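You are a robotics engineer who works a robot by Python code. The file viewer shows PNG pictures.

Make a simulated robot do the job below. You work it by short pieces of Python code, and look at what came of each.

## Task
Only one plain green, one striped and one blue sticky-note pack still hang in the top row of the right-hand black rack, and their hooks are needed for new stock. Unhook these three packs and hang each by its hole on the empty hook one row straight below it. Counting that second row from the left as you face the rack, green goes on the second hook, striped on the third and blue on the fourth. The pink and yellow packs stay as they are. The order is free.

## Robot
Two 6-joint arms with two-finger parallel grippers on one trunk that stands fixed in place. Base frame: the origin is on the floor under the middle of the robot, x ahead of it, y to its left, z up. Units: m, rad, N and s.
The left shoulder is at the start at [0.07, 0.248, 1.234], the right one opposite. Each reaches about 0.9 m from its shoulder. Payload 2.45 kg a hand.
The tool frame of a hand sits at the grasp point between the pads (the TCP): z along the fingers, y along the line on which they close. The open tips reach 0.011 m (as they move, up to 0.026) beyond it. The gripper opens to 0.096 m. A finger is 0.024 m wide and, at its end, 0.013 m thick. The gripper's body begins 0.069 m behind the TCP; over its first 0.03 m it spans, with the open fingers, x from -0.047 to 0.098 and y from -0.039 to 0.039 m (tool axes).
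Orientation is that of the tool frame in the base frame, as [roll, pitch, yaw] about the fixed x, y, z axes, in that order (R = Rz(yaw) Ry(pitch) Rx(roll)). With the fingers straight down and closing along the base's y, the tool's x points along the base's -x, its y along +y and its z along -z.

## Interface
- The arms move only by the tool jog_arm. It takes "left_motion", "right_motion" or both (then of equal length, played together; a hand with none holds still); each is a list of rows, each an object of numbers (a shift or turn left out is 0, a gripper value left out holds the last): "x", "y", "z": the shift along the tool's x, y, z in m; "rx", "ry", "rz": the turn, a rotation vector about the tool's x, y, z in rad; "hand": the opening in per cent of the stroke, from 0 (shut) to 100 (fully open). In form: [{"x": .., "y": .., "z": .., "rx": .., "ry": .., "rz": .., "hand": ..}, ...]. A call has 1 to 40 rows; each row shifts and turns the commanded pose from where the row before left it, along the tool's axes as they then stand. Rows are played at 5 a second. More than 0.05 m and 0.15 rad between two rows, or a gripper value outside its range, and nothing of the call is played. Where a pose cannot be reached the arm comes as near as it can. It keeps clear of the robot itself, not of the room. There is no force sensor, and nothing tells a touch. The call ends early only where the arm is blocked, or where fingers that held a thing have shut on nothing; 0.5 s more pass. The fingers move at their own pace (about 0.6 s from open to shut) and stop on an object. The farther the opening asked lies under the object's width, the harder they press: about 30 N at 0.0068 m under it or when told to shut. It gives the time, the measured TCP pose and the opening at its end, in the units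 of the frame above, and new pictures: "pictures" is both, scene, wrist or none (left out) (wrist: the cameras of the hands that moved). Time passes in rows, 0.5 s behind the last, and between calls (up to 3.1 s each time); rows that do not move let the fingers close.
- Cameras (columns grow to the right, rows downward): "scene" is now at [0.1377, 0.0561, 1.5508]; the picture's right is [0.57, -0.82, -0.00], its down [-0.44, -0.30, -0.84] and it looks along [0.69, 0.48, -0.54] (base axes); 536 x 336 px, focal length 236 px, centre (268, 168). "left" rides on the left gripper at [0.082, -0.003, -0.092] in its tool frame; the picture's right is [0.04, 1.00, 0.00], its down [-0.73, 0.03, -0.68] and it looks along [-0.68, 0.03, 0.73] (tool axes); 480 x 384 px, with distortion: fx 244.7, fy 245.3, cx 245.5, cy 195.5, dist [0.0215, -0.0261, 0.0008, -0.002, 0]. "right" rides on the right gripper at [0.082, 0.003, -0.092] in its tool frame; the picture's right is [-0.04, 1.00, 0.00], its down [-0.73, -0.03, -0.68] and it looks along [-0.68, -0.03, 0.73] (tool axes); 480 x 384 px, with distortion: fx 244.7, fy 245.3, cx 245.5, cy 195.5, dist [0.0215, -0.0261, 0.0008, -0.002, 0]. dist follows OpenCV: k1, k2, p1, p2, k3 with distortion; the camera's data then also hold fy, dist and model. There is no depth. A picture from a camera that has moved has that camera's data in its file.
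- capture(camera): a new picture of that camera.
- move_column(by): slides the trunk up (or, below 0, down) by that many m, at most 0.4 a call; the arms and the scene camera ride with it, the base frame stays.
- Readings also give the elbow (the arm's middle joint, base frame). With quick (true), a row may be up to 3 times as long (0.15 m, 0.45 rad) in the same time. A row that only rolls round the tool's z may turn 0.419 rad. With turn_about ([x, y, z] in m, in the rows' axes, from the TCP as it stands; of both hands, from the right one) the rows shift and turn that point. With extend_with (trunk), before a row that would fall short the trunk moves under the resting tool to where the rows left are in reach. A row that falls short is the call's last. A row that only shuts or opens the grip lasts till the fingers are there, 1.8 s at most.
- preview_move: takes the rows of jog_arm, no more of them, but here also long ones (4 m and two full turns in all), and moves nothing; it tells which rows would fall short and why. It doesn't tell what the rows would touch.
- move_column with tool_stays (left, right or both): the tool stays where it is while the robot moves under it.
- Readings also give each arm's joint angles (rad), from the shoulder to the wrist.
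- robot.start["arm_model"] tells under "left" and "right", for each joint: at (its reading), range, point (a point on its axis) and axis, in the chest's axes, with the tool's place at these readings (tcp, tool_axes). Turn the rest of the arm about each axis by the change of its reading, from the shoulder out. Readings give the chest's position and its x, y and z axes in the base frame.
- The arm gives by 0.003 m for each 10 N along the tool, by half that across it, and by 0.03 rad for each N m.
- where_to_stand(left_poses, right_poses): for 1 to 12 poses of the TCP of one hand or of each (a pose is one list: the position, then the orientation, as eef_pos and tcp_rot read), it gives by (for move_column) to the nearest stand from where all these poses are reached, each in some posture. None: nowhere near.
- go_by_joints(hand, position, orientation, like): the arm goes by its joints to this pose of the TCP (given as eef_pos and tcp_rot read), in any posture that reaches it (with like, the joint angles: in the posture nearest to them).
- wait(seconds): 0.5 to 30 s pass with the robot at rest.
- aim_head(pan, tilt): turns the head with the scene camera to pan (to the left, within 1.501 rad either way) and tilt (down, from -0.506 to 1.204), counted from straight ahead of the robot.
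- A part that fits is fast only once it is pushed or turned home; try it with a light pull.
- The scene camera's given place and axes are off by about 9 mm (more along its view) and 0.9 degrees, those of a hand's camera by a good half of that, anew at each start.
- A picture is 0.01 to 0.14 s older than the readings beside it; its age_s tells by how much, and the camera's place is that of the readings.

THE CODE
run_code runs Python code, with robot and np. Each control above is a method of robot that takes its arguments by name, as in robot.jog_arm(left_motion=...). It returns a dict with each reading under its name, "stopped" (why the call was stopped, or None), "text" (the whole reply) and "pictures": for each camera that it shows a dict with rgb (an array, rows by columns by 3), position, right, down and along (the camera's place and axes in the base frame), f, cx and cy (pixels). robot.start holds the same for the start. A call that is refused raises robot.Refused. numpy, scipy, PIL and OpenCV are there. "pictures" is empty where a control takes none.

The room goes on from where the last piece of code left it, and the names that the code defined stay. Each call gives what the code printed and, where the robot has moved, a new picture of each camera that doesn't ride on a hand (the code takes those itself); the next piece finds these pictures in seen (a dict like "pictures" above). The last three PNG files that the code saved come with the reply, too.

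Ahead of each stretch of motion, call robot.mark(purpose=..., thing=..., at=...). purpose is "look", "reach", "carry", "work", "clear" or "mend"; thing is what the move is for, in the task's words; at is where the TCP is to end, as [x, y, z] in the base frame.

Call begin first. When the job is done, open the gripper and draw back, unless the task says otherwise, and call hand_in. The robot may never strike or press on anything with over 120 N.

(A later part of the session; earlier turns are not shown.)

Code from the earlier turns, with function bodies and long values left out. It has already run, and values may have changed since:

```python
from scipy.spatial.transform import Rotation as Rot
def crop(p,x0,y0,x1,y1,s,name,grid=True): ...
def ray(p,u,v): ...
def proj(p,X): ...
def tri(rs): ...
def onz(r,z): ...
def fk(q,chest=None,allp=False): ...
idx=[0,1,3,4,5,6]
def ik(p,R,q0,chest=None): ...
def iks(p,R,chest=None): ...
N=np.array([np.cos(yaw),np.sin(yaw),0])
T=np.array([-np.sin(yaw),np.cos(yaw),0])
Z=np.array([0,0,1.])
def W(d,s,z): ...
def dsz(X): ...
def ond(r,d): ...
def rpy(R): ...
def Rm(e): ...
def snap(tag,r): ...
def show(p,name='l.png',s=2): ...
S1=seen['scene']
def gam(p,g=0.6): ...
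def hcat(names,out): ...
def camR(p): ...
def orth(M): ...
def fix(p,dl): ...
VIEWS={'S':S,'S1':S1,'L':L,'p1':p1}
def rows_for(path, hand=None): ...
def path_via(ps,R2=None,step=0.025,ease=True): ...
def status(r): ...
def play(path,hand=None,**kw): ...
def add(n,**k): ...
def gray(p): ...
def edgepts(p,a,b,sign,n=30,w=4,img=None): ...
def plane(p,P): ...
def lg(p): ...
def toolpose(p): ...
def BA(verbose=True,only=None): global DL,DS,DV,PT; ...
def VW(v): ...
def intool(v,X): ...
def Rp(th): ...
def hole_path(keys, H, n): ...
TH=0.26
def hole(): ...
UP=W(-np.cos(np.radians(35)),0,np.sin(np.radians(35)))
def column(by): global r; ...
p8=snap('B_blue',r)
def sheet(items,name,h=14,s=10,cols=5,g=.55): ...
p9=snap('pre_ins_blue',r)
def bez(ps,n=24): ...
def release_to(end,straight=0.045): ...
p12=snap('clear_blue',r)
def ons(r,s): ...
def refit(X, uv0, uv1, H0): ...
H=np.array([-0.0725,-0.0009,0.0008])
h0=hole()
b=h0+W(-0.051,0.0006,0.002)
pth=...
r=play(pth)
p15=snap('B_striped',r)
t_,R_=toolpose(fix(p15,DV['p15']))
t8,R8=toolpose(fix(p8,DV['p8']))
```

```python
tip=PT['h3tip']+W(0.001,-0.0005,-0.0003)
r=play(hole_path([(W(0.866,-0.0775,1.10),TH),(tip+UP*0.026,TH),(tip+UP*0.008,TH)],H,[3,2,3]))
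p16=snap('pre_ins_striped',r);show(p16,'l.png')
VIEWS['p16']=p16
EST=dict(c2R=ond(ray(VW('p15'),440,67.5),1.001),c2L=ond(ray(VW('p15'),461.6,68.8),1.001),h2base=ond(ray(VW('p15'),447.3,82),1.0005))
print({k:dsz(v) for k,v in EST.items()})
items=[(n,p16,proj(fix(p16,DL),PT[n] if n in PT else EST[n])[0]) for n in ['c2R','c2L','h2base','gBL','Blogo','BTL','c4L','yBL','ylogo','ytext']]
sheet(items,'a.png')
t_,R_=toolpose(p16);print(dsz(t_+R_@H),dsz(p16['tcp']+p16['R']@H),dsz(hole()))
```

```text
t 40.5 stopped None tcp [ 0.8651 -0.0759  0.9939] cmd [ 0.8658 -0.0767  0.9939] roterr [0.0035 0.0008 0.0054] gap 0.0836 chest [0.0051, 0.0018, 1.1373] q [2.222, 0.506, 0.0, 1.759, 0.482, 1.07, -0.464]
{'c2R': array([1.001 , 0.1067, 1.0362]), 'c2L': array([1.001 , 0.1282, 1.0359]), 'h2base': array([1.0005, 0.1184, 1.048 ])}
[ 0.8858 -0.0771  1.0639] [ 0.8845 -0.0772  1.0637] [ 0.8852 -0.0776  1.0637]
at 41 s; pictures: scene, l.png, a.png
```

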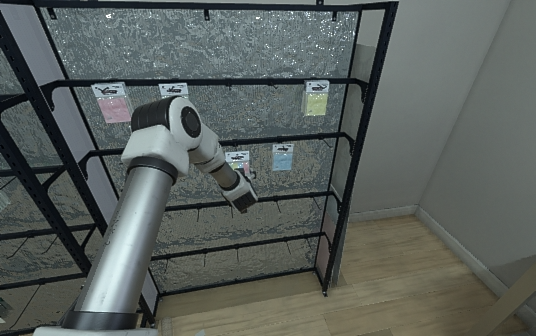

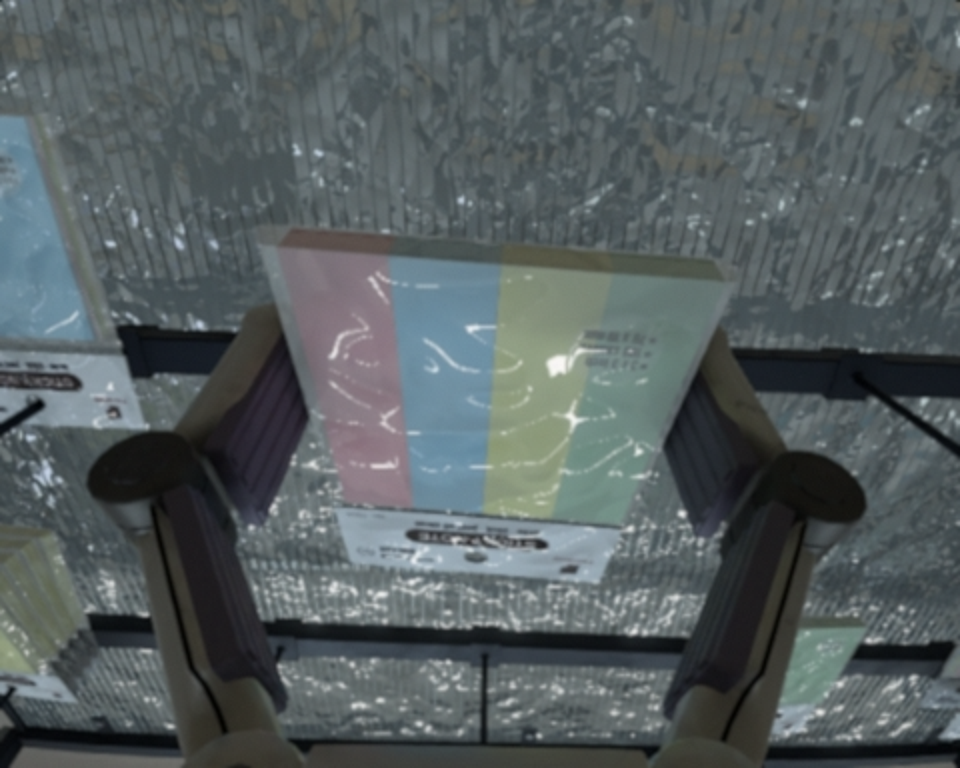

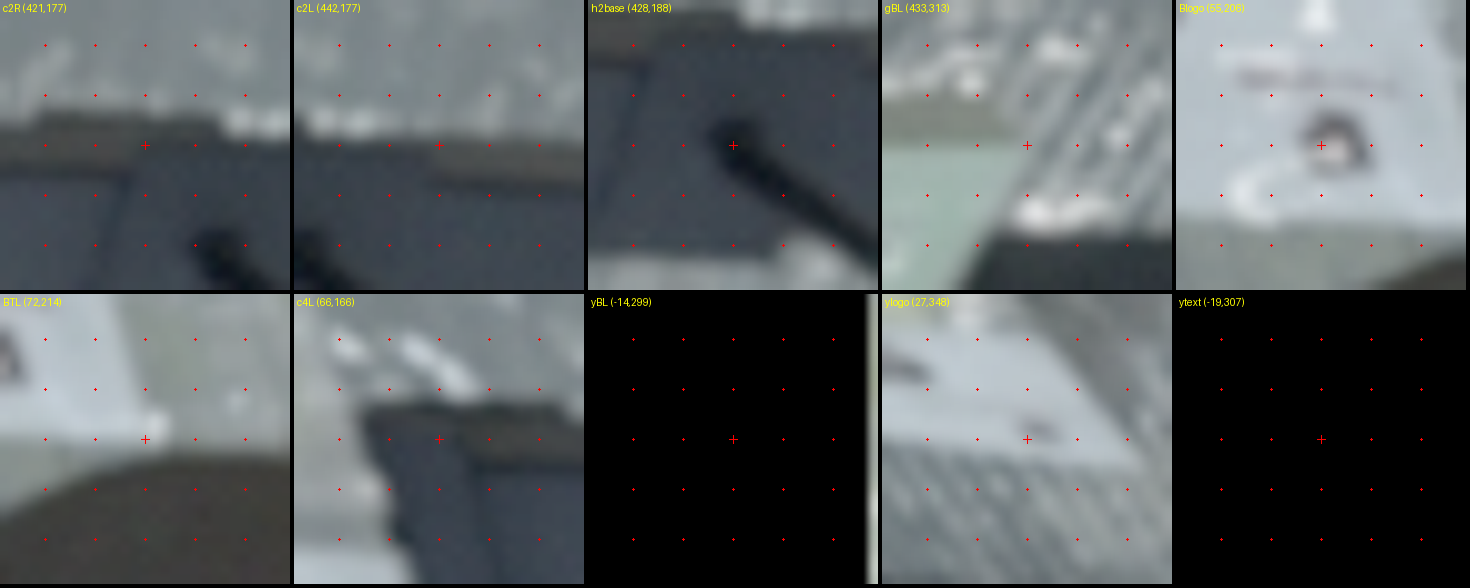

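```python
add('c2R',p16=(420.7,176.8));add('c2L',p16=(441.8,177.9));add('h2base',p16=(428.1,188.2));add('gBL',p16=(433.4,313.4));add('Blogo',p16=(56.3,206));add('BTL',p16=(73.3,214.4));add('c4L',p16=(67.3,165));add('ylogo',p16=(28,347.1))
BA(only='hcgB')
t_,R_=toolpose(fix(p16,DV['p16']));print('hole',dsz(t_+R_@H),'cmd',dsz(hole()),'tip-hole',dsz(PT['h3tip']-(t_+R_@H)))
```

```text
DL [ 0.0019 -0.0034  0.0151 -0.003  -0.0058 -0.0047] [0.0003 0.0007 0.0007 0.0028 0.0023 0.002 ]
DS [-0.0043 -0.0044 -0.0074  0.0166  0.0071 -0.0035] [0.0061 0.0074 0.0033 0.0084 0.0066 0.0039]
[ 0.0108  0.0095 -0.0327] cost 82.85152607938355 finger res [-0.7  0.1 -1.2 -1.1  1.   1.4  0.7  1.3  1.3 -0.5  0.5 -0.9 -0.7 -1.5
 -1.1  0.6]
{'L': array([ 0.0004,  0.0003, -0.0003, -0.0027,  0.0022,  0.0012]), 'p1': array([-0.0001, -0.0001,  0.0003, -0.0007, -0.    ,  0.0015]), 'p2': array([-0.0016,  0.0005, -0.0006, -0.0006,  0.0014,  0.0008]), 'p3': array([-0.0002, -0.0011, -0.0003, -0.    ,  0.0008, -0.0012]), 'p5': array([ 0.0003, -0.0004,  0.0004,  0.0001,  0.0005,  0.0012]), 'p6': array([ 0.0002,  0.0006, -0.0006,  0.0006, -0.0016, -0.0004]), 'p7': array([-0.0002,  0.0012,  0.0011, -0.0009,  0.0005,  0.0001]), 'p8': array([ 0.0008,  0.0001, -0.0003, -0.0003,  0.0008,  0.0002]), 'p9': array([-0.0001,  0.0001, -0.0001,  0.0002, -0.001 ,  0.0005]), 'p12': array([ 0.0002,  0.0003,  0.0007,  0.0013, -0.0011,  0.0003]), 'p13': array([ 0.0004, -0.0005, -0.0009,  0.0023, -0.0021,  0.0016]), 'p15': array([-0.    , -0.0003,  0.0003, -0.0027,  0.0009, -0.0013]), 'p16': array([-0.0001, -0.0003, -0.0007,  0.0003, -0.0009, -0.0009])}
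h3base [ 1.0002 -0.0772  1.0488] {'p12': [-0.2, -0.2], 'p8': [0.2, 0.1], 'p9': [-0.3, -0.1], 'p7': [0.2, -0.3], 'p15': [0.0, 0.5]}
h3tip [ 0.8908 -0.0771  1.0595] {'S': [-0.1, 0.0], 'L': [-0.0, 0.6], 'p12': [-0.1, 0.3], 'p15': [0.1, -0.3]}
h4tip [ 0.892  -0.2624  1.0604] {'p7': [-0.1, 0.0], 'p8': [-0.1, -0.1], 'p12': [0.2, 0.1]}
gTR [0.9541 0.0638 1.2992] {'S1': [-0.1, 0.1], 'p1': [-0.0, 0.0]}
c3R [ 1.0018 -0.0877  1.0372] {'p7': [-0.2, 0.3], 'p8': [0.0, 0.2], 'p9': [0.5, 0.1], 'p12': [0.1, -0.7], 'p15': [-0.3, -0.1]}
c3L [ 1.0006 -0.0666  1.0371] {'p7': [0.3, -0.1], 'p8': [0.0, 0.2], 'p9': [-0.1, -0.0], 'p12': [-0.4, -0.0], 'p15': [0.1, -0.1]}
c4R [ 1.0021 -0.2726  1.0377] {'p7': [-0.1, 0.1], 'p8': [0.1, -0.1]}
c4L [ 1.0028 -0.2518  1.0375] {'p7': [0.0, 0.1], 'p8': [-0.1, -0.2], 'p16': [0.1, 0.2]}
h4base [ 1.0103 -0.2623  1.0494] {'p7': [0.1, -0.0], 'p8': [-0.1, 0.1]}
gtip [0.8911 0.1067 1.2998] {'p12': [0.0, -0.0], 'p15': [-0.0, 0.0]}
gbend [0.9091 0.1087 1.2921] {'p12': [-0.1, 0.1], 'p15': [0.1, -0.1]}
Blogo [ 0.949  -0.2315  1.0523] {'p15': [0.0, 0.1], 'p12': [0.1, -0.0], 'p16': [-0.1, -0.1]}
BTL [ 0.9498 -0.2202  1.0607] {'p15': [-0.0, 0.1], 'p12': [0.1, 0.0], 'p16': [-0.0, -0.1]}
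c2R [1.002  0.107  1.0365] {'p15': [-0.3, -0.0], 'p16': [0.3, 0.0]}
c2L [1.0007 0.1278 1.0362] {'p15': [0.1, 0.0], 'p16': [-0.1, -0.0]}
gBL [0.9525 0.1447 1.1808] {'p15': [0.2, 0.1], 'S1': [0.2, -0.1], 'p16': [-0.1, -0.1]}
h2base [1.0006 0.1182 1.0483] {'p15': [-0.0, -0.0], 'p16': [0.0, 0.0]}
hole [ 0.8854 -0.0773  1.0633] cmd [ 0.8852 -0.0776  1.0637] tip-hole [ 0.0054  0.0001 -0.0038]
at 41 s; pictures: none, as the robot has not moved
```

```python
tip=hole()+W(0.0057,0.0001,-0.0038)
r=play(hole_path([(tip+UP*0.002,TH),(tip-UP*0.009,TH)],H,[1,3]))
p17=snap('ins_striped',r);show(p17,'l.png');crop(gam(p17),200,260,275,320,12,'b.png')
```

```text
t 41.7 stopped None tcp [ 0.8782 -0.0766  0.9827] cmd [ 0.8789 -0.0766  0.9849] roterr [ 0.0016 -0.0002  0.0046] gap 0.0836 chest [0.0052, 0.0019, 1.1373] q [2.18, 0.508, 0.0, 1.702, 0.473, 1.042, -0.456]
at 42 s; pictures: scene, l.png, b.png
```

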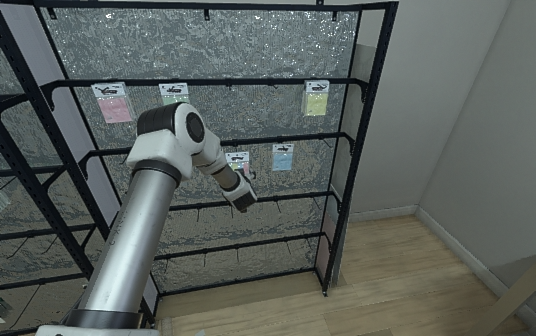

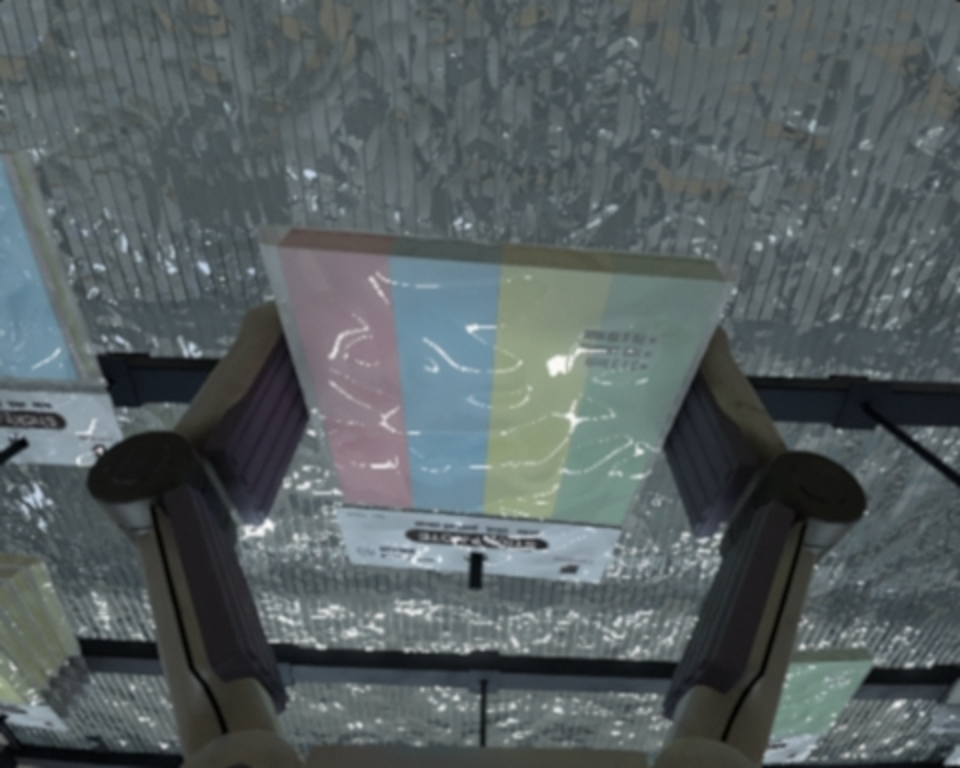

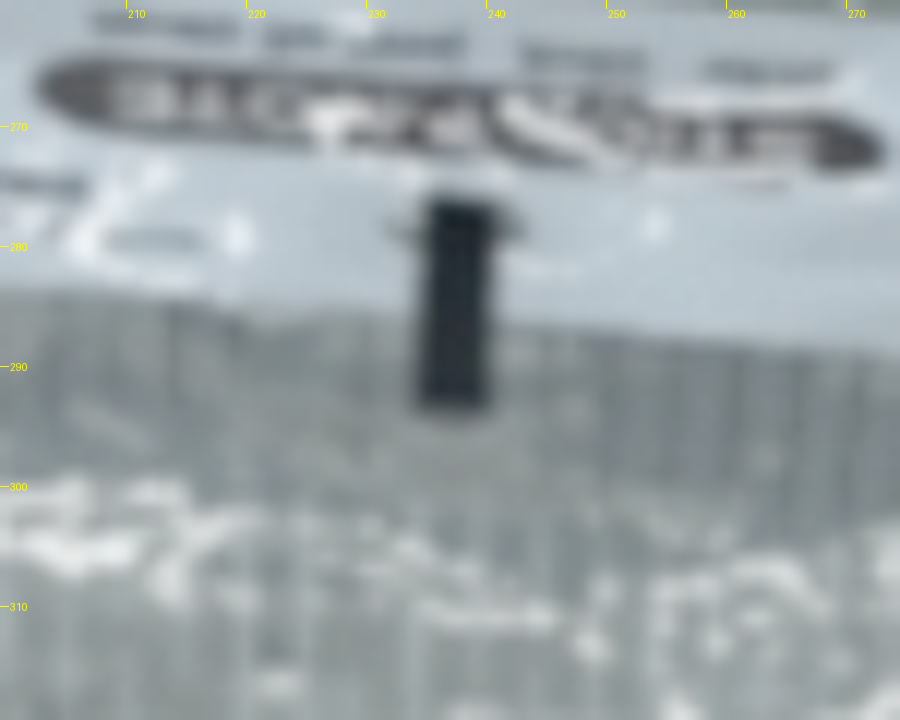

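```python
bend=tip-UP*0.0195+Z*0.0003
r=play(hole_path([(bend,TH),(bend+N*0.037,0.02),(bend+N*0.040-Z*0.0014,0.0)],H,[2,6,1]))
p18=snap('on_striped',r);show(p18,'a.png',1)
gq=gray(p18);wire=gq[290:340,233:240].min(1).mean();print('wire darkness',wire,gq[315:340,245:255].mean())
if r['stopped'] is None and wire<45:
    end=W(0.84,-0.005,1.035)
    robot.mark(purpose='clear',thing='striped sticky-note pack',at=end.tolist())
    r=release_to(end,0.06)
    p19=snap('clear_striped',r);show(p19,'l.png')
for ch in (1.137,1.2,1.25,1.31,1.345):
    print('chest',ch)
    for nm,(d,s_,z,th) in dict(pre=(0.87,0.106,1.215,0),grasp=(0.955,0.106,1.215,0),off=(0.838,0.106,1.235,TH),B=(0.843,0.118,1.09,TH),ins=(0.85,0.118,1.0,TH),on=(0.948,0.118,0.974,0),back=(0.82,0.118,0.974,0)).items():
        q,e=ik(W(d,s_,z),Rp(th),[2.3,.9,0,1.7,0,1.1,-.5],ch);print('  ',nm,np.round(q[idx],2),'' if e<1e-3 else 'X',dsz(fk(q,ch,True)[3]))
```

```text
t 44.0 stopped None tcp [ 0.9453 -0.0763  0.9745] cmd [ 0.9461 -0.0766  0.9752] roterr [0.0002 0.0037 0.0008] gap 0.0836 chest [0.005, 0.0016, 1.1373] q [1.941, 0.494, 0.0, 1.377, 0.349, 1.129, -0.333]
wire darkness 20.16 50.918666666666674
t 46.6 stopped None tcp [ 0.8371 -0.0063  1.0337] cmd [ 0.84  -0.005  1.035] roterr [0.0012 0.0055 0.0018] gap 0.0961 chest [0.0043, 0.0022, 1.1373] q [2.318, 0.747, 0.0, 1.967, 0.168, 1.457, -0.506]
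chest 1.137
   pre [ 2.97  1.14  1.88  0.21  1.15 -1.24] X [0.5081 0.3277 1.285 ]
   grasp [ 2.83  1.08  1.58  0.2   0.84 -1.14]  [0.5186 0.3016 1.2972]
   off [ 2.97  0.92  1.84  0.7   1.06 -1.35] X [0.4863 0.2881 1.3564]
   B [ 2.97  1.37  1.98  0.3   1.21 -1.42] X [0.5166 0.3558 1.2068]
   ins [ 2.87  1.57  1.95  0.07  1.16 -1.41] X [0.5124 0.3711 1.1292]
   on [ 2.15  1.02  1.53 -0.15  1.13 -0.43]  [0.58   0.2253 1.2195]
   back [ 2.61  1.57  2.02 -0.38  1.33 -1.08]  [0.5102 0.3733 1.1217]
chest 1.2
   pre [ 2.97  1.33  1.93  0.05  1.18 -1.3 ] X [0.5162 0.3525 1.2815]
   grasp [ 2.71  1.12  1.61  0.06  0.91 -0.99]  [0.5328 0.2967 1.3373]
   off [ 2.97  1.09  1.94  0.52  1.16 -1.33] X [0.5041 0.3193 1.3657]
   B [ 2.96  1.57  1.98  0.14  1.21 -1.49] X [0.5128 0.3707 1.1946]
   ins [ 2.52  1.37  1.91 -0.06  1.13 -0.97]  [0.5348 0.3378 1.2432]
   on [ 1.9   0.91  1.42 -0.1   1.19 -0.22]  [0.5966 0.1754 1.2452]
   back [ 2.08  1.11  1.92 -0.24  1.55 -0.46]  [0.5775 0.2499 1.2553]
chest 1.25
   pre [ 2.97  1.5   1.94 -0.08  1.18 -1.36] X [0.5155 0.3666 1.2718]
   grasp [ 2.57  1.11  1.6  -0.03  0.96 -0.84]  [0.5455 0.2823 1.3748]
   off [ 2.97  1.25  1.99  0.39  1.21 -1.36] X [0.5137 0.3423 1.3622]
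   B [ 2.8   1.57  1.97  0.02  1.16 -1.34] X [0.5119 0.3715 1.24  ]
   ins [ 2.2   1.15  1.84 -0.09  1.18 -0.58]  [0.5691 0.2672 1.3158]
   on [ 1.7   0.83  1.3  -0.04  1.21 -0.08]  [0.6023 0.1403 1.2532]
   back [ 1.84  0.94  1.81 -0.13  1.62 -0.22]  [0.5971 0.1833 1.2795]
chest 1.31
   pre [ 2.71  1.41  1.92 -0.19  1.21 -1.08]  [0.5258 0.3503 1.3535]
   grasp [ 2.37  1.06  1.57 -0.1   1.04 -0.63]  [0.5635 0.2521 1.4206]
   off [ 2.97  1.46  2.02  0.23  1.23 -1.45] X [0.5163 0.3635 1.3475]
   B [ 2.39  1.29  1.91 -0.08  1.17 -0.82]  [0.5467 0.3163 1.3648]
   ins [ 1.9   0.96  1.72 -0.07  1.24 -0.28]  [0.5942 0.1936 1.3514]
   on [1.47 0.73 1.12 0.06 1.19 0.04]  [0.5975 0.1081 1.2515]
   back [ 1.6   0.78  1.65  0.01  1.63 -0.02]  [0.6018 0.1239 1.2865]
chest 1.345
   pre [ 2.49  1.26  1.88 -0.21  1.28 -0.82]  [0.5449 0.3138 1.4165]
   grasp [ 2.24  1.02  1.54 -0.11  1.08 -0.51]  [0.5746 0.2292 1.444 ]
   off [ 2.96  1.57  2.01  0.14  1.23 -1.49] X [0.5128 0.3707 1.3397]
   B [ 2.18  1.14  1.86 -0.1   1.21 -0.57]  [0.5701 0.2658 1.4089]
   ins [ 1.76  0.87  1.64 -0.04  1.25 -0.14]  [0.601  0.1579 1.3594]
   on [1.33 0.67 0.98 0.13 1.16 0.1 ]  [0.5878 0.0962 1.2456]
   back [1.47 0.7  1.55 0.08 1.62 0.07]  [0.5968 0.099  1.2858]
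at 47 s; pictures: scene, a.png, l.png
```

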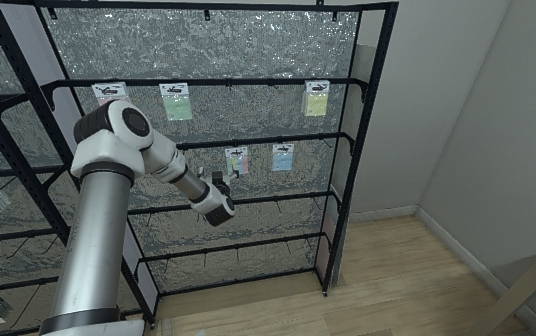

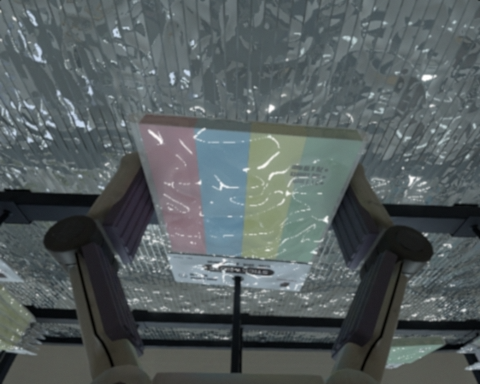

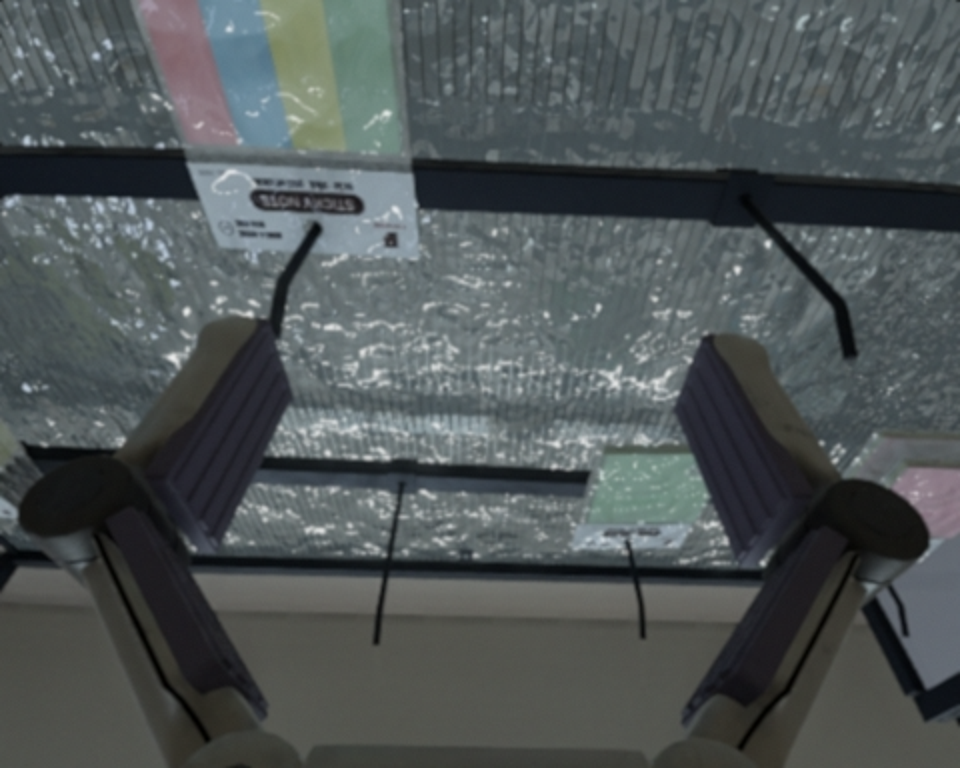

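```python
def Rpy(th,ya): return Rot.from_rotvec([0,0,ya]).as_matrix()@Rp(th)
for ch,ya,th in ((1.33,0.15,0.26),(1.33,0.2,0.26),(1.33,0.2,0.2),(1.33,0.25,0.22)):
    print('chest',ch,ya,th)
    for nm,(d,s_,z,t_,y_,dc) in dict(pre=(0.89,0.106,1.287,0,0,0),grasp=(0.955,0.106,1.287,0,0,0),bend=(0.908,0.106,1.289,th,ya,0),off=(0.862,0.106,1.305,th,ya,0),B=(0.862,0.118,1.16,th,ya,-0.11),ins=(0.868,0.118,1.075,th,ya,-0.11),on=(0.948,0.118,1.047,0,0,-0.11),back=(0.80,0.10,1.047,0,0,-0.11)).items():
        R=Rpy(t_,y_);q,e=ik(W(d,s_,z)-R@H,R,[2.3,.9,0,1.7,0,1.1,-.5],ch+dc);print('  ',nm,np.round(q[idx],2),'' if e<1e-3 else 'X')
VIEWS['p19']=p19
sheet([('h2tip',p19,(425,178)),('h2bend',p19,(419,151)),('h2base',p19,(372,100)),('c2R',p19,(365,87)),('c2L',p19,(388,88)),('stip',p19,(188,322)),('gtip',p19,(321,319)),('gwire',p19,(314,271)),('gTR',p19,(286,273)),('gTL',p19,(340,274)),('gBR',p19,(302,227)),('gpTR',p19,(294,262)),('gpTL',p19,(347,261)),('Slogo',p19,(195,120)),('STL',p19,(209,129)),('ptip',p19,(453,317)),('gTL',S1,(165,113)),('gBR',S1,(195,144)),('ylogo',p19,(2,255)),('h3tip',p19,(137,168))],'a.png')
```

```text
chest 1.33 0.15 0.26
   pre [ 2.51  1.24  1.83 -0.18  1.22 -0.82] 
   grasp [ 2.3   1.04  1.55 -0.11  1.06 -0.56] 
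   bend [ 2.57  1.1   1.82  0.3   1.14 -0.95] 
   off [ 2.77  1.26  2.01  0.28  1.31 -1.15] 
   B [ 2.71  1.33  1.99  0.19  1.3  -1.12] 
   ins [ 2.27  1.08  1.88  0.14  1.28 -0.63] 
   on [ 1.82  0.88  1.38 -0.08  1.2  -0.17] 
   back [ 1.96  0.97  1.94 -0.14  1.67 -0.33] 
chest 1.33 0.2 0.26
   pre [ 2.51  1.24  1.83 -0.18  1.22 -0.82] 
   grasp [ 2.3   1.04  1.55 -0.11  1.06 -0.56] 
   bend [ 2.53  1.04  1.81  0.36  1.17 -0.9 ] 
   off [ 2.7   1.16  1.99  0.34  1.33 -1.04] 
   B [ 2.62  1.21  1.98  0.26  1.33 -0.99] 
   ins [ 2.24  1.02  1.87  0.21  1.3  -0.59] 
   on [ 1.82  0.88  1.38 -0.08  1.2  -0.17] 
   back [ 1.96  0.97  1.94 -0.14  1.67 -0.33] 
chest 1.33 0.2 0.2
   pre [ 2.51  1.24  1.83 -0.18  1.22 -0.82] 
   grasp [ 2.3   1.04  1.55 -0.11  1.06 -0.56] 
   bend [ 2.48  1.03  1.8   0.3   1.21 -0.83] 
   off [ 2.65  1.15  1.98  0.27  1.36 -0.97] 
   B [ 2.56  1.18  1.97  0.19  1.36 -0.92] 
   ins [ 2.19  0.99  1.85  0.18  1.35 -0.52] 
   on [ 1.82  0.88  1.38 -0.08  1.2  -0.17] 
   back [ 1.96  0.97  1.94 -0.14  1.67 -0.33] 
chest 1.33 0.25 0.22
   pre [ 2.51  1.24  1.83 -0.18  1.22 -0.82] 
   grasp [ 2.3   1.04  1.55 -0.11  1.06 -0.56] 
   bend [ 2.46  0.98  1.79  0.38  1.22 -0.81] 
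   off [ 2.61  1.07  1.97  0.36  1.37 -0.91] 
   B [ 2.53  1.11  1.96  0.29  1.38 -0.86] 
   ins [ 2.18  0.95  1.84  0.27  1.35 -0.51] 
   on [ 1.82  0.88  1.38 -0.08  1.2  -0.17] 
   back [ 1.96  0.97  1.94 -0.14  1.67 -0.33]
at 47 s; pictures: a.png
```

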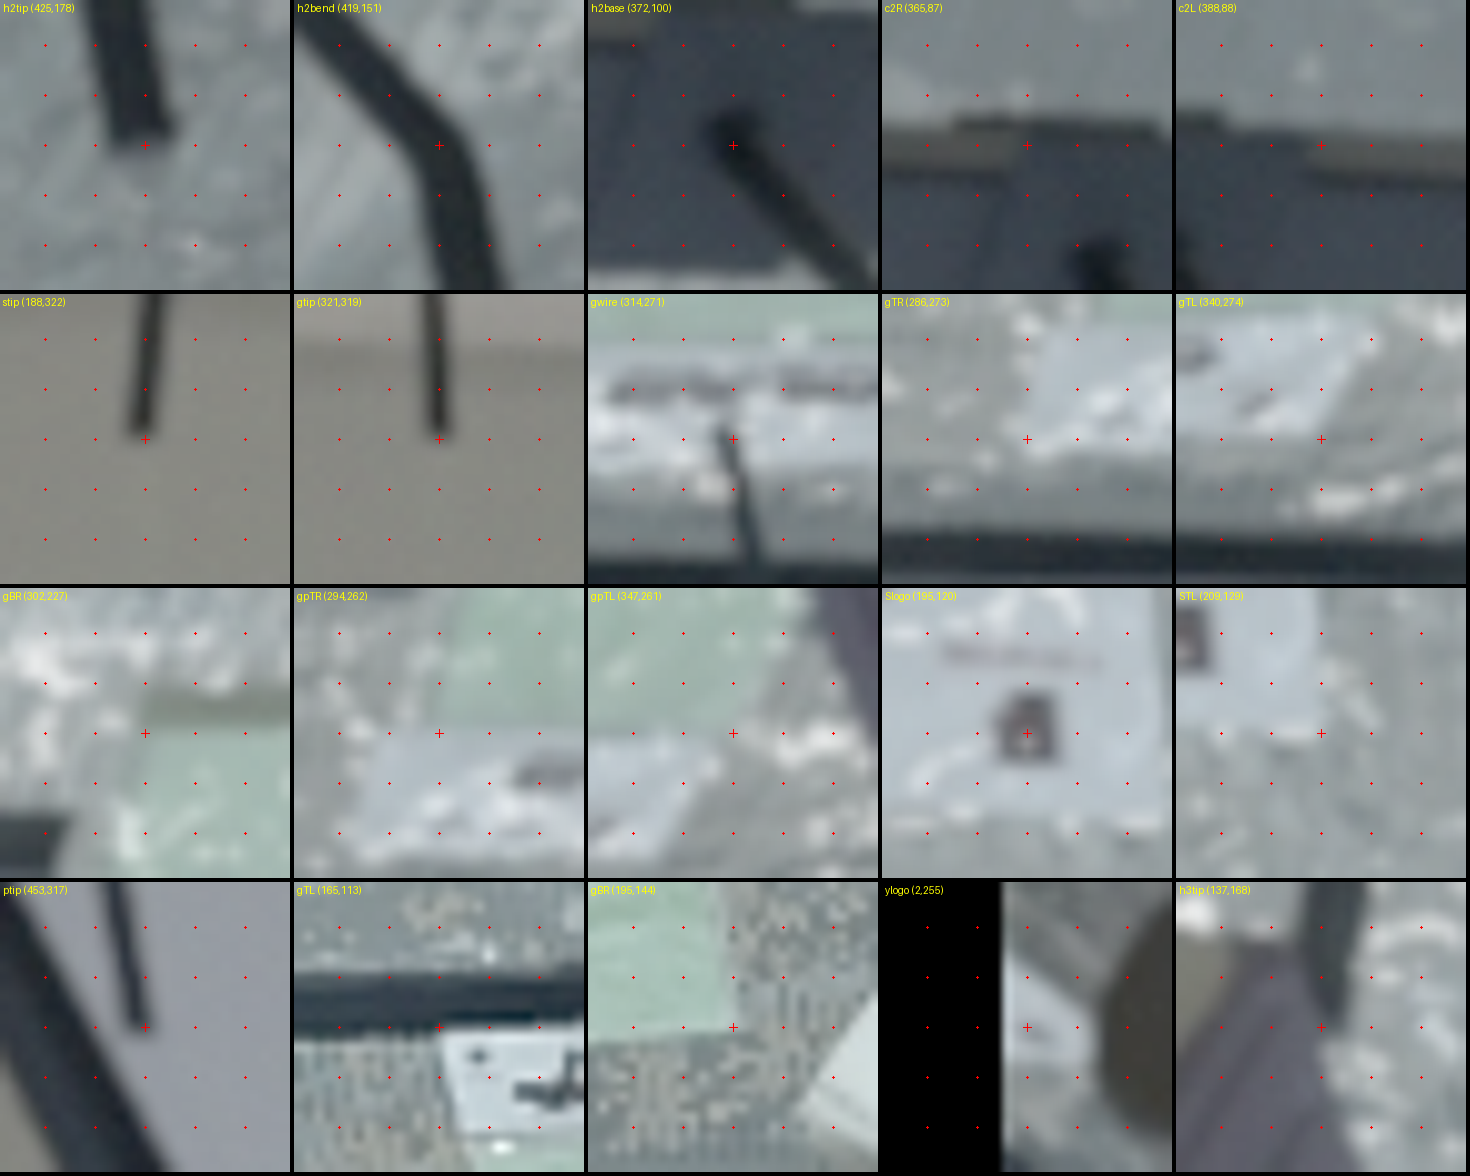

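```python
add('h2tip',p19=(424.8,177.7),S1=(185.5,182));add('h2base',p19=(372,99.3));add('c2R',p19=(364.6,86));add('c2L',p19=(387.3,87.3));add('stip',p19=(187.4,321.6));add('gtip',p19=(320.9,318.8));add('gwire',p19=(313.1,270.7));add('gTR',p19=(284.8,274));add('gTL',p19=(339.5,273.3),S1=(165.2,113.4));add('gBR',p19=(301.5,226.5),p12=(458.3,232.3))
add('Slogo',p19=(195,119.6));add('STL',p19=(208.8,129.7));add('ptip',p19=(452.7,317.7));add('ylogo',p19=(2.5,255.5))
robot.mark(purpose='reach',thing='green sticky-note pack',at=W(0.956,0.106,1.215).tolist())
r=column(0.185)
p20=snap('pre_green',r);show(p20,'l.png');crop(gam(p20,.7),290,30,470,250,5,'a.png')
```

```text
t 49.4 stopped None tcp [ 0.8393 -0.0071  1.217 ] cmd [ 0.84  -0.005  1.22 ] roterr [-0.0008  0.0026  0.001 ] gap 0.0961 chest [0.0047, 0.0009, 1.3211] q [2.318, 0.749, 0.0, 1.967, 0.166, 1.459, -0.506]
dz 0.18379999999999996
at 49 s; pictures: scene, l.png, a.png
```

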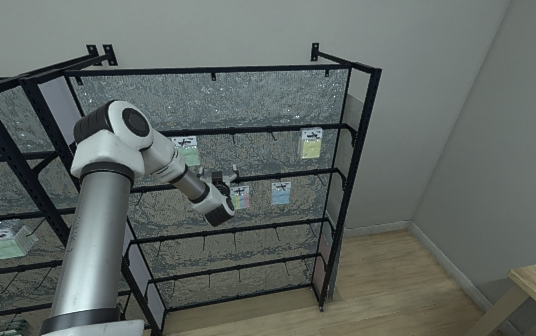

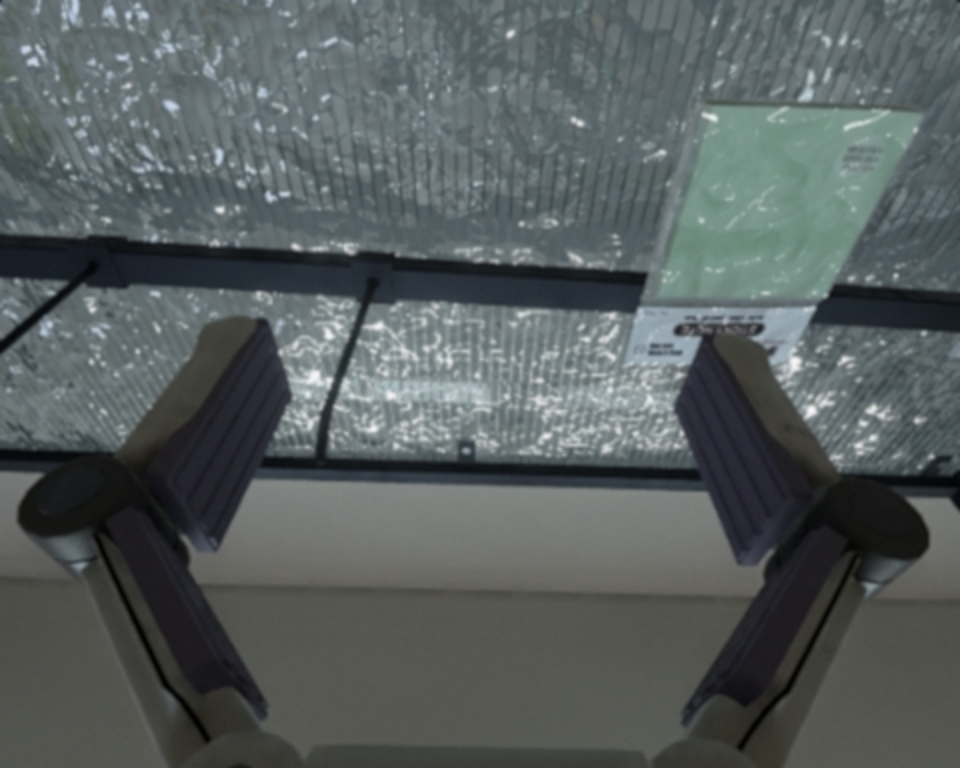

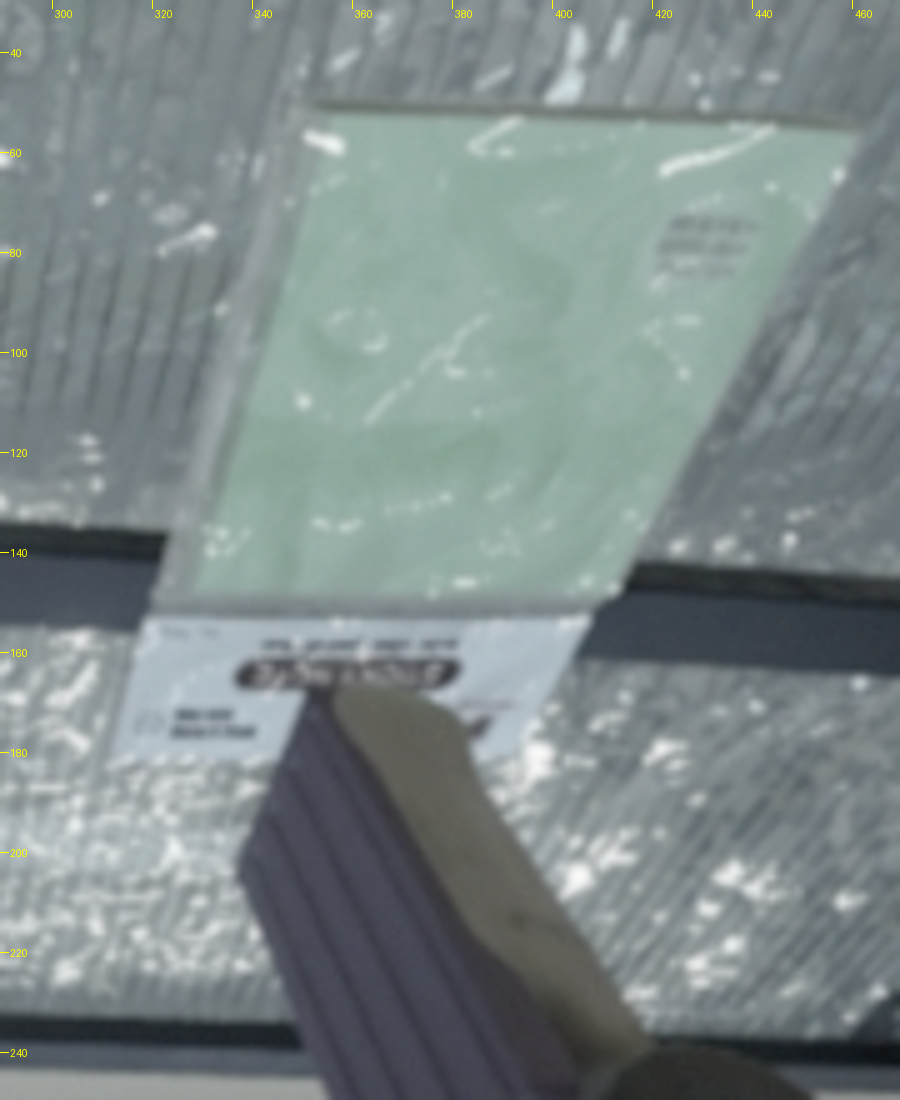

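```python
VIEWS['p20']=p20
add('gBL',p20=(461.7,55.7));add('gBR',p20=(354.7,52.2));add('gTR',p20=(310.5,181.3));add('gTL',p20=(391.5,181));add('ghBR',p20=(318.7,153.2),p19=(288.3,261.7),p1=(461.5,150));add('ghBL',p20=(408.5,152.5),p19=(345.7,261.3));add('govL',p20=(381.8,164));add('govR',p20=(336.3,164.8),p19=(301.2,266.4),p1=(469.8,159));add('stip',p20=(160.2,230.5))
BA(only='gh')
print(dsz(PT['stip']),proj(VW('p20'),PT['stip']))
print('gwire',dsz(ond(ray(VW('p19'),313.1,270.7),0.956)))
g=W(0.957,0.106,1.2155)
pth=path_via(bez([W(0.865,0.106,1.2155),W(0.915,0.106,1.2155)])+[g],step=0.03)
q=r['left_joint angles']
for p_,R_ in pth:
    q,e=ik(p_,R_,q,1.321);print(dsz(p_),np.round(q,2),round(e,4))
print(robot.preview_move(left_motion=rows_for(pth))['text'][:300])
```

```text
DL [ 0.0018 -0.0035  0.0151 -0.0035 -0.0049 -0.0043] [0.0003 0.0007 0.0007 0.0026 0.0021 0.0019]
DS [-0.0027 -0.0053 -0.0089  0.0155  0.0054 -0.0047] [0.0057 0.0072 0.0028 0.0081 0.0063 0.0036]
[ 0.0108  0.0096 -0.0326] cost 96.09175860222177 finger res [-0.8  0.1 -1.2 -1.1  1.   1.5  0.8  1.4  1.2 -0.6  0.5 -0.9 -0.6 -1.6
 -1.1  0.5]
{'L': array([ 0.0003,  0.0002, -0.0003, -0.0025,  0.002 ,  0.001 ]), 'p1': array([-0.    , -0.0001,  0.0002, -0.0007, -0.0007,  0.002 ]), 'p2': array([-0.0015,  0.0005, -0.0006, -0.0006,  0.001 ,  0.0012]), 'p3': array([-0.0001, -0.0011, -0.0003, -0.    ,  0.0007, -0.001 ]), 'p5': array([ 0.0003, -0.0004,  0.0004,  0.    ,  0.0003,  0.0015]), 'p6': array([ 0.0001,  0.0007, -0.0007,  0.0005, -0.0015,  0.0001]), 'p7': array([-0.0003,  0.0012,  0.0011, -0.0008,  0.0007,  0.0002]), 'p8': array([ 0.0007,  0.0001, -0.0003, -0.0002,  0.001 ,  0.0002]), 'p9': array([-0.0002, -0.    , -0.0001,  0.0004, -0.001 ,  0.0003]), 'p12': array([-0.0001,  0.0003,  0.0005,  0.0015, -0.0002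,  0.0002]), 'p13': array([ 0.0007, -0.0003, -0.0009,  0.0022, -0.0021,  0.0018]), 'p15': array([ 0.0004, -0.0003,  0.0003, -0.0025, -0.0001, -0.0017]), 'p16': array([ 0.    , -0.0002, -0.0005,  0.0001, -0.0012, -0.0001]), 'p19': array([-0.0001,  0.0003,  0.0002, -0.0009, -0.0003, -0.0007]), 'p20': array([-0.0004, -0.001 ,  0.    ,  0.0008,  0.002 , -0.0006])}
h3base [ 1.0005 -0.0769  1.0488] {'p12': [-0.3, -0.1], 'p8': [0.2, 0.1], 'p9': [-0.3, -0.2], 'p7': [0.2, -0.3], 'p15': [0.1, 0.5]}
h3tip [ 0.8909 -0.0768  1.0595] {'S': [-0.1, -0.1], 'L': [-0.1, 0.5], 'p12': [-0.1, 0.4], 'p15': [0.2, -0.3]}
h4tip [ 0.8921 -0.2624  1.0604] {'p7': [-0.1, 0.0], 'p8': [-0.1, -0.1], 'p12': [0.3, 0.1]}
gTR [0.9541 0.0638 1.2995] {'S1': [0.1, 0.0], 'p1': [-0.3, -0.1], 'p19': [-0.3, 0.3], 'p20': [0.4, -0.1]}
h4base [ 1.0106 -0.2622  1.0494] {'p7': [0.1, -0.0], 'p8': [-0.1, 0.0]}
gtip [0.8898 0.1051 1.2974] {'p12': [0.1, -0.0], 'p15': [-0.1, -0.0], 'p19': [0.1, 0.1]}
gbend [0.9079 0.1076 1.2903] {'p12': [-0.1, 0.1], 'p15': [0.1, -0.1]}
gBL [0.9518 0.1441 1.1803] {'p15': [0.1, 0.1], 'S1': [0.6, 0.0], 'p16': [-0.1, -0.2], 'p20': [0.1, 0.1]}
h2base [0.9994 0.1174 1.0482] {'p15': [-0.1, -0.1], 'p16': [-0.0, 0.0], 'p19': [0.1, 0.1]}
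h2tip [0.8908 0.1167 1.0585] {'p19': [-0.0, -0.0], 'S1': [-0.2, 0.2]}
gTL [0.9583 0.1489 1.2989] {'p19': [-0.4, -0.1], 'S1': [-0.2, 0.1], 'p20': [0.2, 0.0]}
gBR [0.9504 0.0668 1.1825] {'p19': [0.2, -0.1], 'p12': [1.0, -0.2], 'p20': [-0.6, 0.2]}
ghBR [0.9554 0.0642 1.2667] {'p20': [0.2, -0.2], 'p19': [-0.3, -0.0], 'p1': [-0.0, 0.3]}
ghBL [0.9561 0.1474 1.2627] {'p20': [-0.2, -0.1], 'p19': [0.3, 0.2]}
govR [0.9566 0.0852 1.28  ] {'p20': [0.4, 0.0], 'p19': [-0.5, -0.1], 'p1': [-0.1, 0.0]}
[ 0.8822 -0.0695  1.2957] [[159.8812 230.3885]]
gwire [0.956  0.1059 1.29  ]
[0.8432 0.0081 1.2195] [ 2.33  0.8   0.    1.95  0.13  1.44 -0.54] 0.0
[0.8482 0.0262 1.2187] [ 2.36  0.88  0.    1.95  0.07  1.42 -0.59] 0.0
[0.8556 0.0476 1.2179] [ 2.4   0.98  0.    1.94 -0.    1.39 -0.66] 0.0
[0.8663 0.0701 1.217 ] [ 2.46  1.09  0.    1.91 -0.07  1.33 -0.74] 0.0
[0.8814 0.0908 1.2161] [ 2.5   1.18  0.    1.86 -0.13  1.26 -0.81] 0.0
[0.9022 0.104  1.2156] [ 2.5   1.19  0.    1.78 -0.15  1.18 -0.79] 0.0
[0.9247 0.106  1.2155] [ 2.43  1.13  0.    1.69 -0.13  1.13 -0.7 ] 0.0
[0.9435 0.106  1.2155] [ 2.37  1.08  0.    1.61 -0.11  1.08 -0.63] 0.0
[0.957  0.106  1.2155] [ 2.33  1.04  0.    1.55 -0.1   1.04 -0.59] 0.0
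every row is in reach
at 49 s; pictures: scene
```

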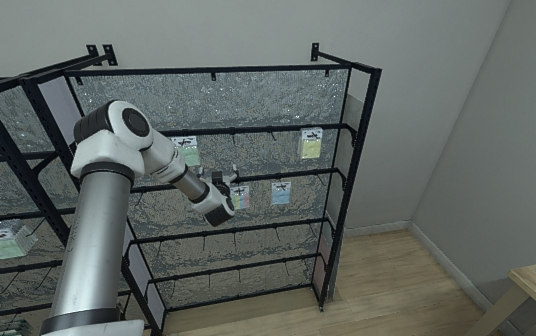

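```python
g=W(0.958,0.1057,1.2165)
r=play(path_via(bez([W(0.865,0.1057,1.2165),W(0.915,0.1057,1.2165)])+[g],step=0.027))
p21=snap('at_green',r);show(p21,'l.png');crop(gam(p21),155,240,325,320,8,'a.png')
```

```text
t 52.5 stopped None tcp [0.9571 0.1032 1.2177] cmd [0.958  0.1057 1.2165] roterr [0.0042 0.0038 0.0004] gap 0.0961 chest [0.005, 0.0027, 1.3211] q [2.353, 1.056, 0.0, 1.571, -0.103, 1.049, -0.611]
at 52 s; pictures: scene, l.png, a.png
```

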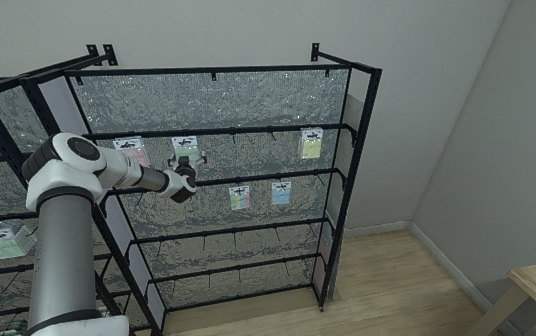

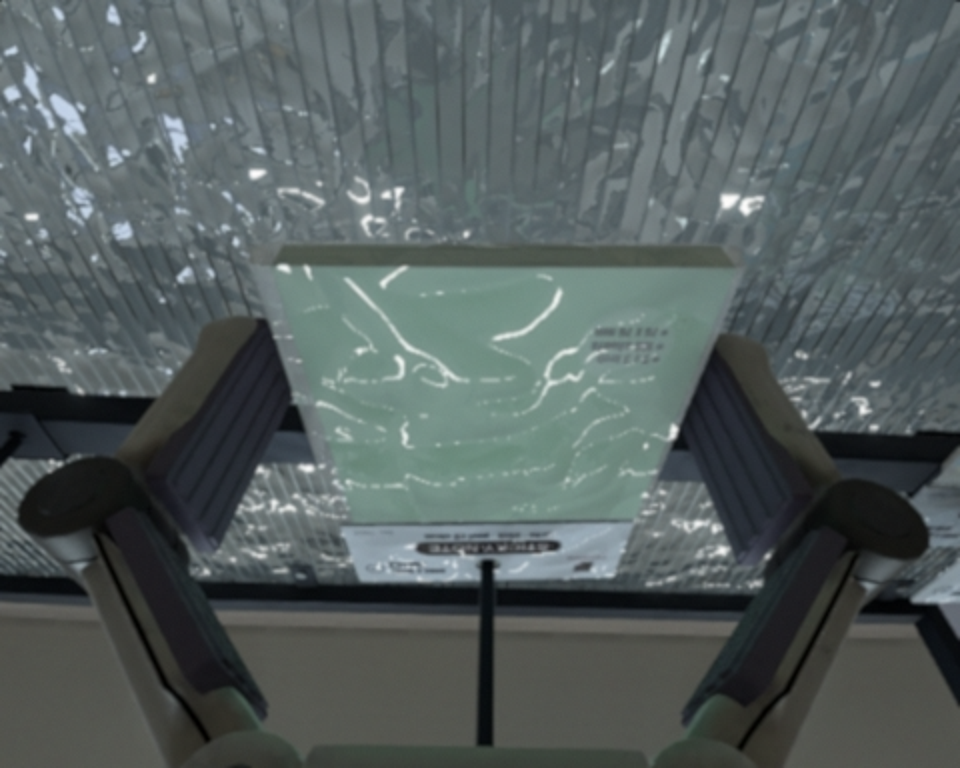

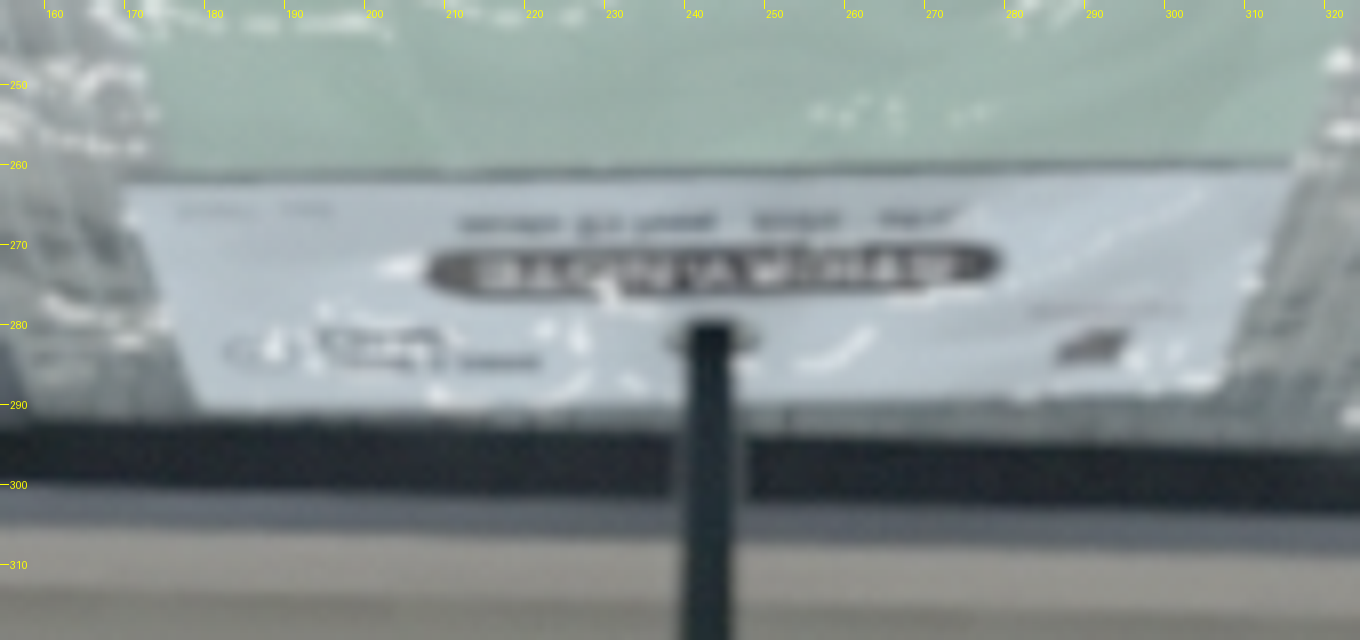

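```python
VIEWS['p21']=p21
pth=path_via([g+T*0.0027]);pth=pth+[pth[-1]]*2
r=play(pth,hand=82)
p22=snap('grip_green',r);show(p22,'l.png');crop(gam(p22),155,240,325,320,8,'a.png')
sheet([('gBL',p21,(367,134)),('gBR',p21,(136,132)),('gBL',p22,(363,136)),('gBR',p22,(132,130))],'b.png')
```

```text
t 53.3 stopped None tcp [0.9558 0.1059 1.2162] cmd [0.958  0.1084 1.2165] roterr [ 0.0004 -0.0027 -0.0009] gap 0.0836 chest [0.0049, 0.0027, 1.3211] q [2.358, 1.066, 0.0, 1.573, -0.113, 1.051, -0.613]
at 53 s; pictures: scene, l.png, a.png, b.png
```

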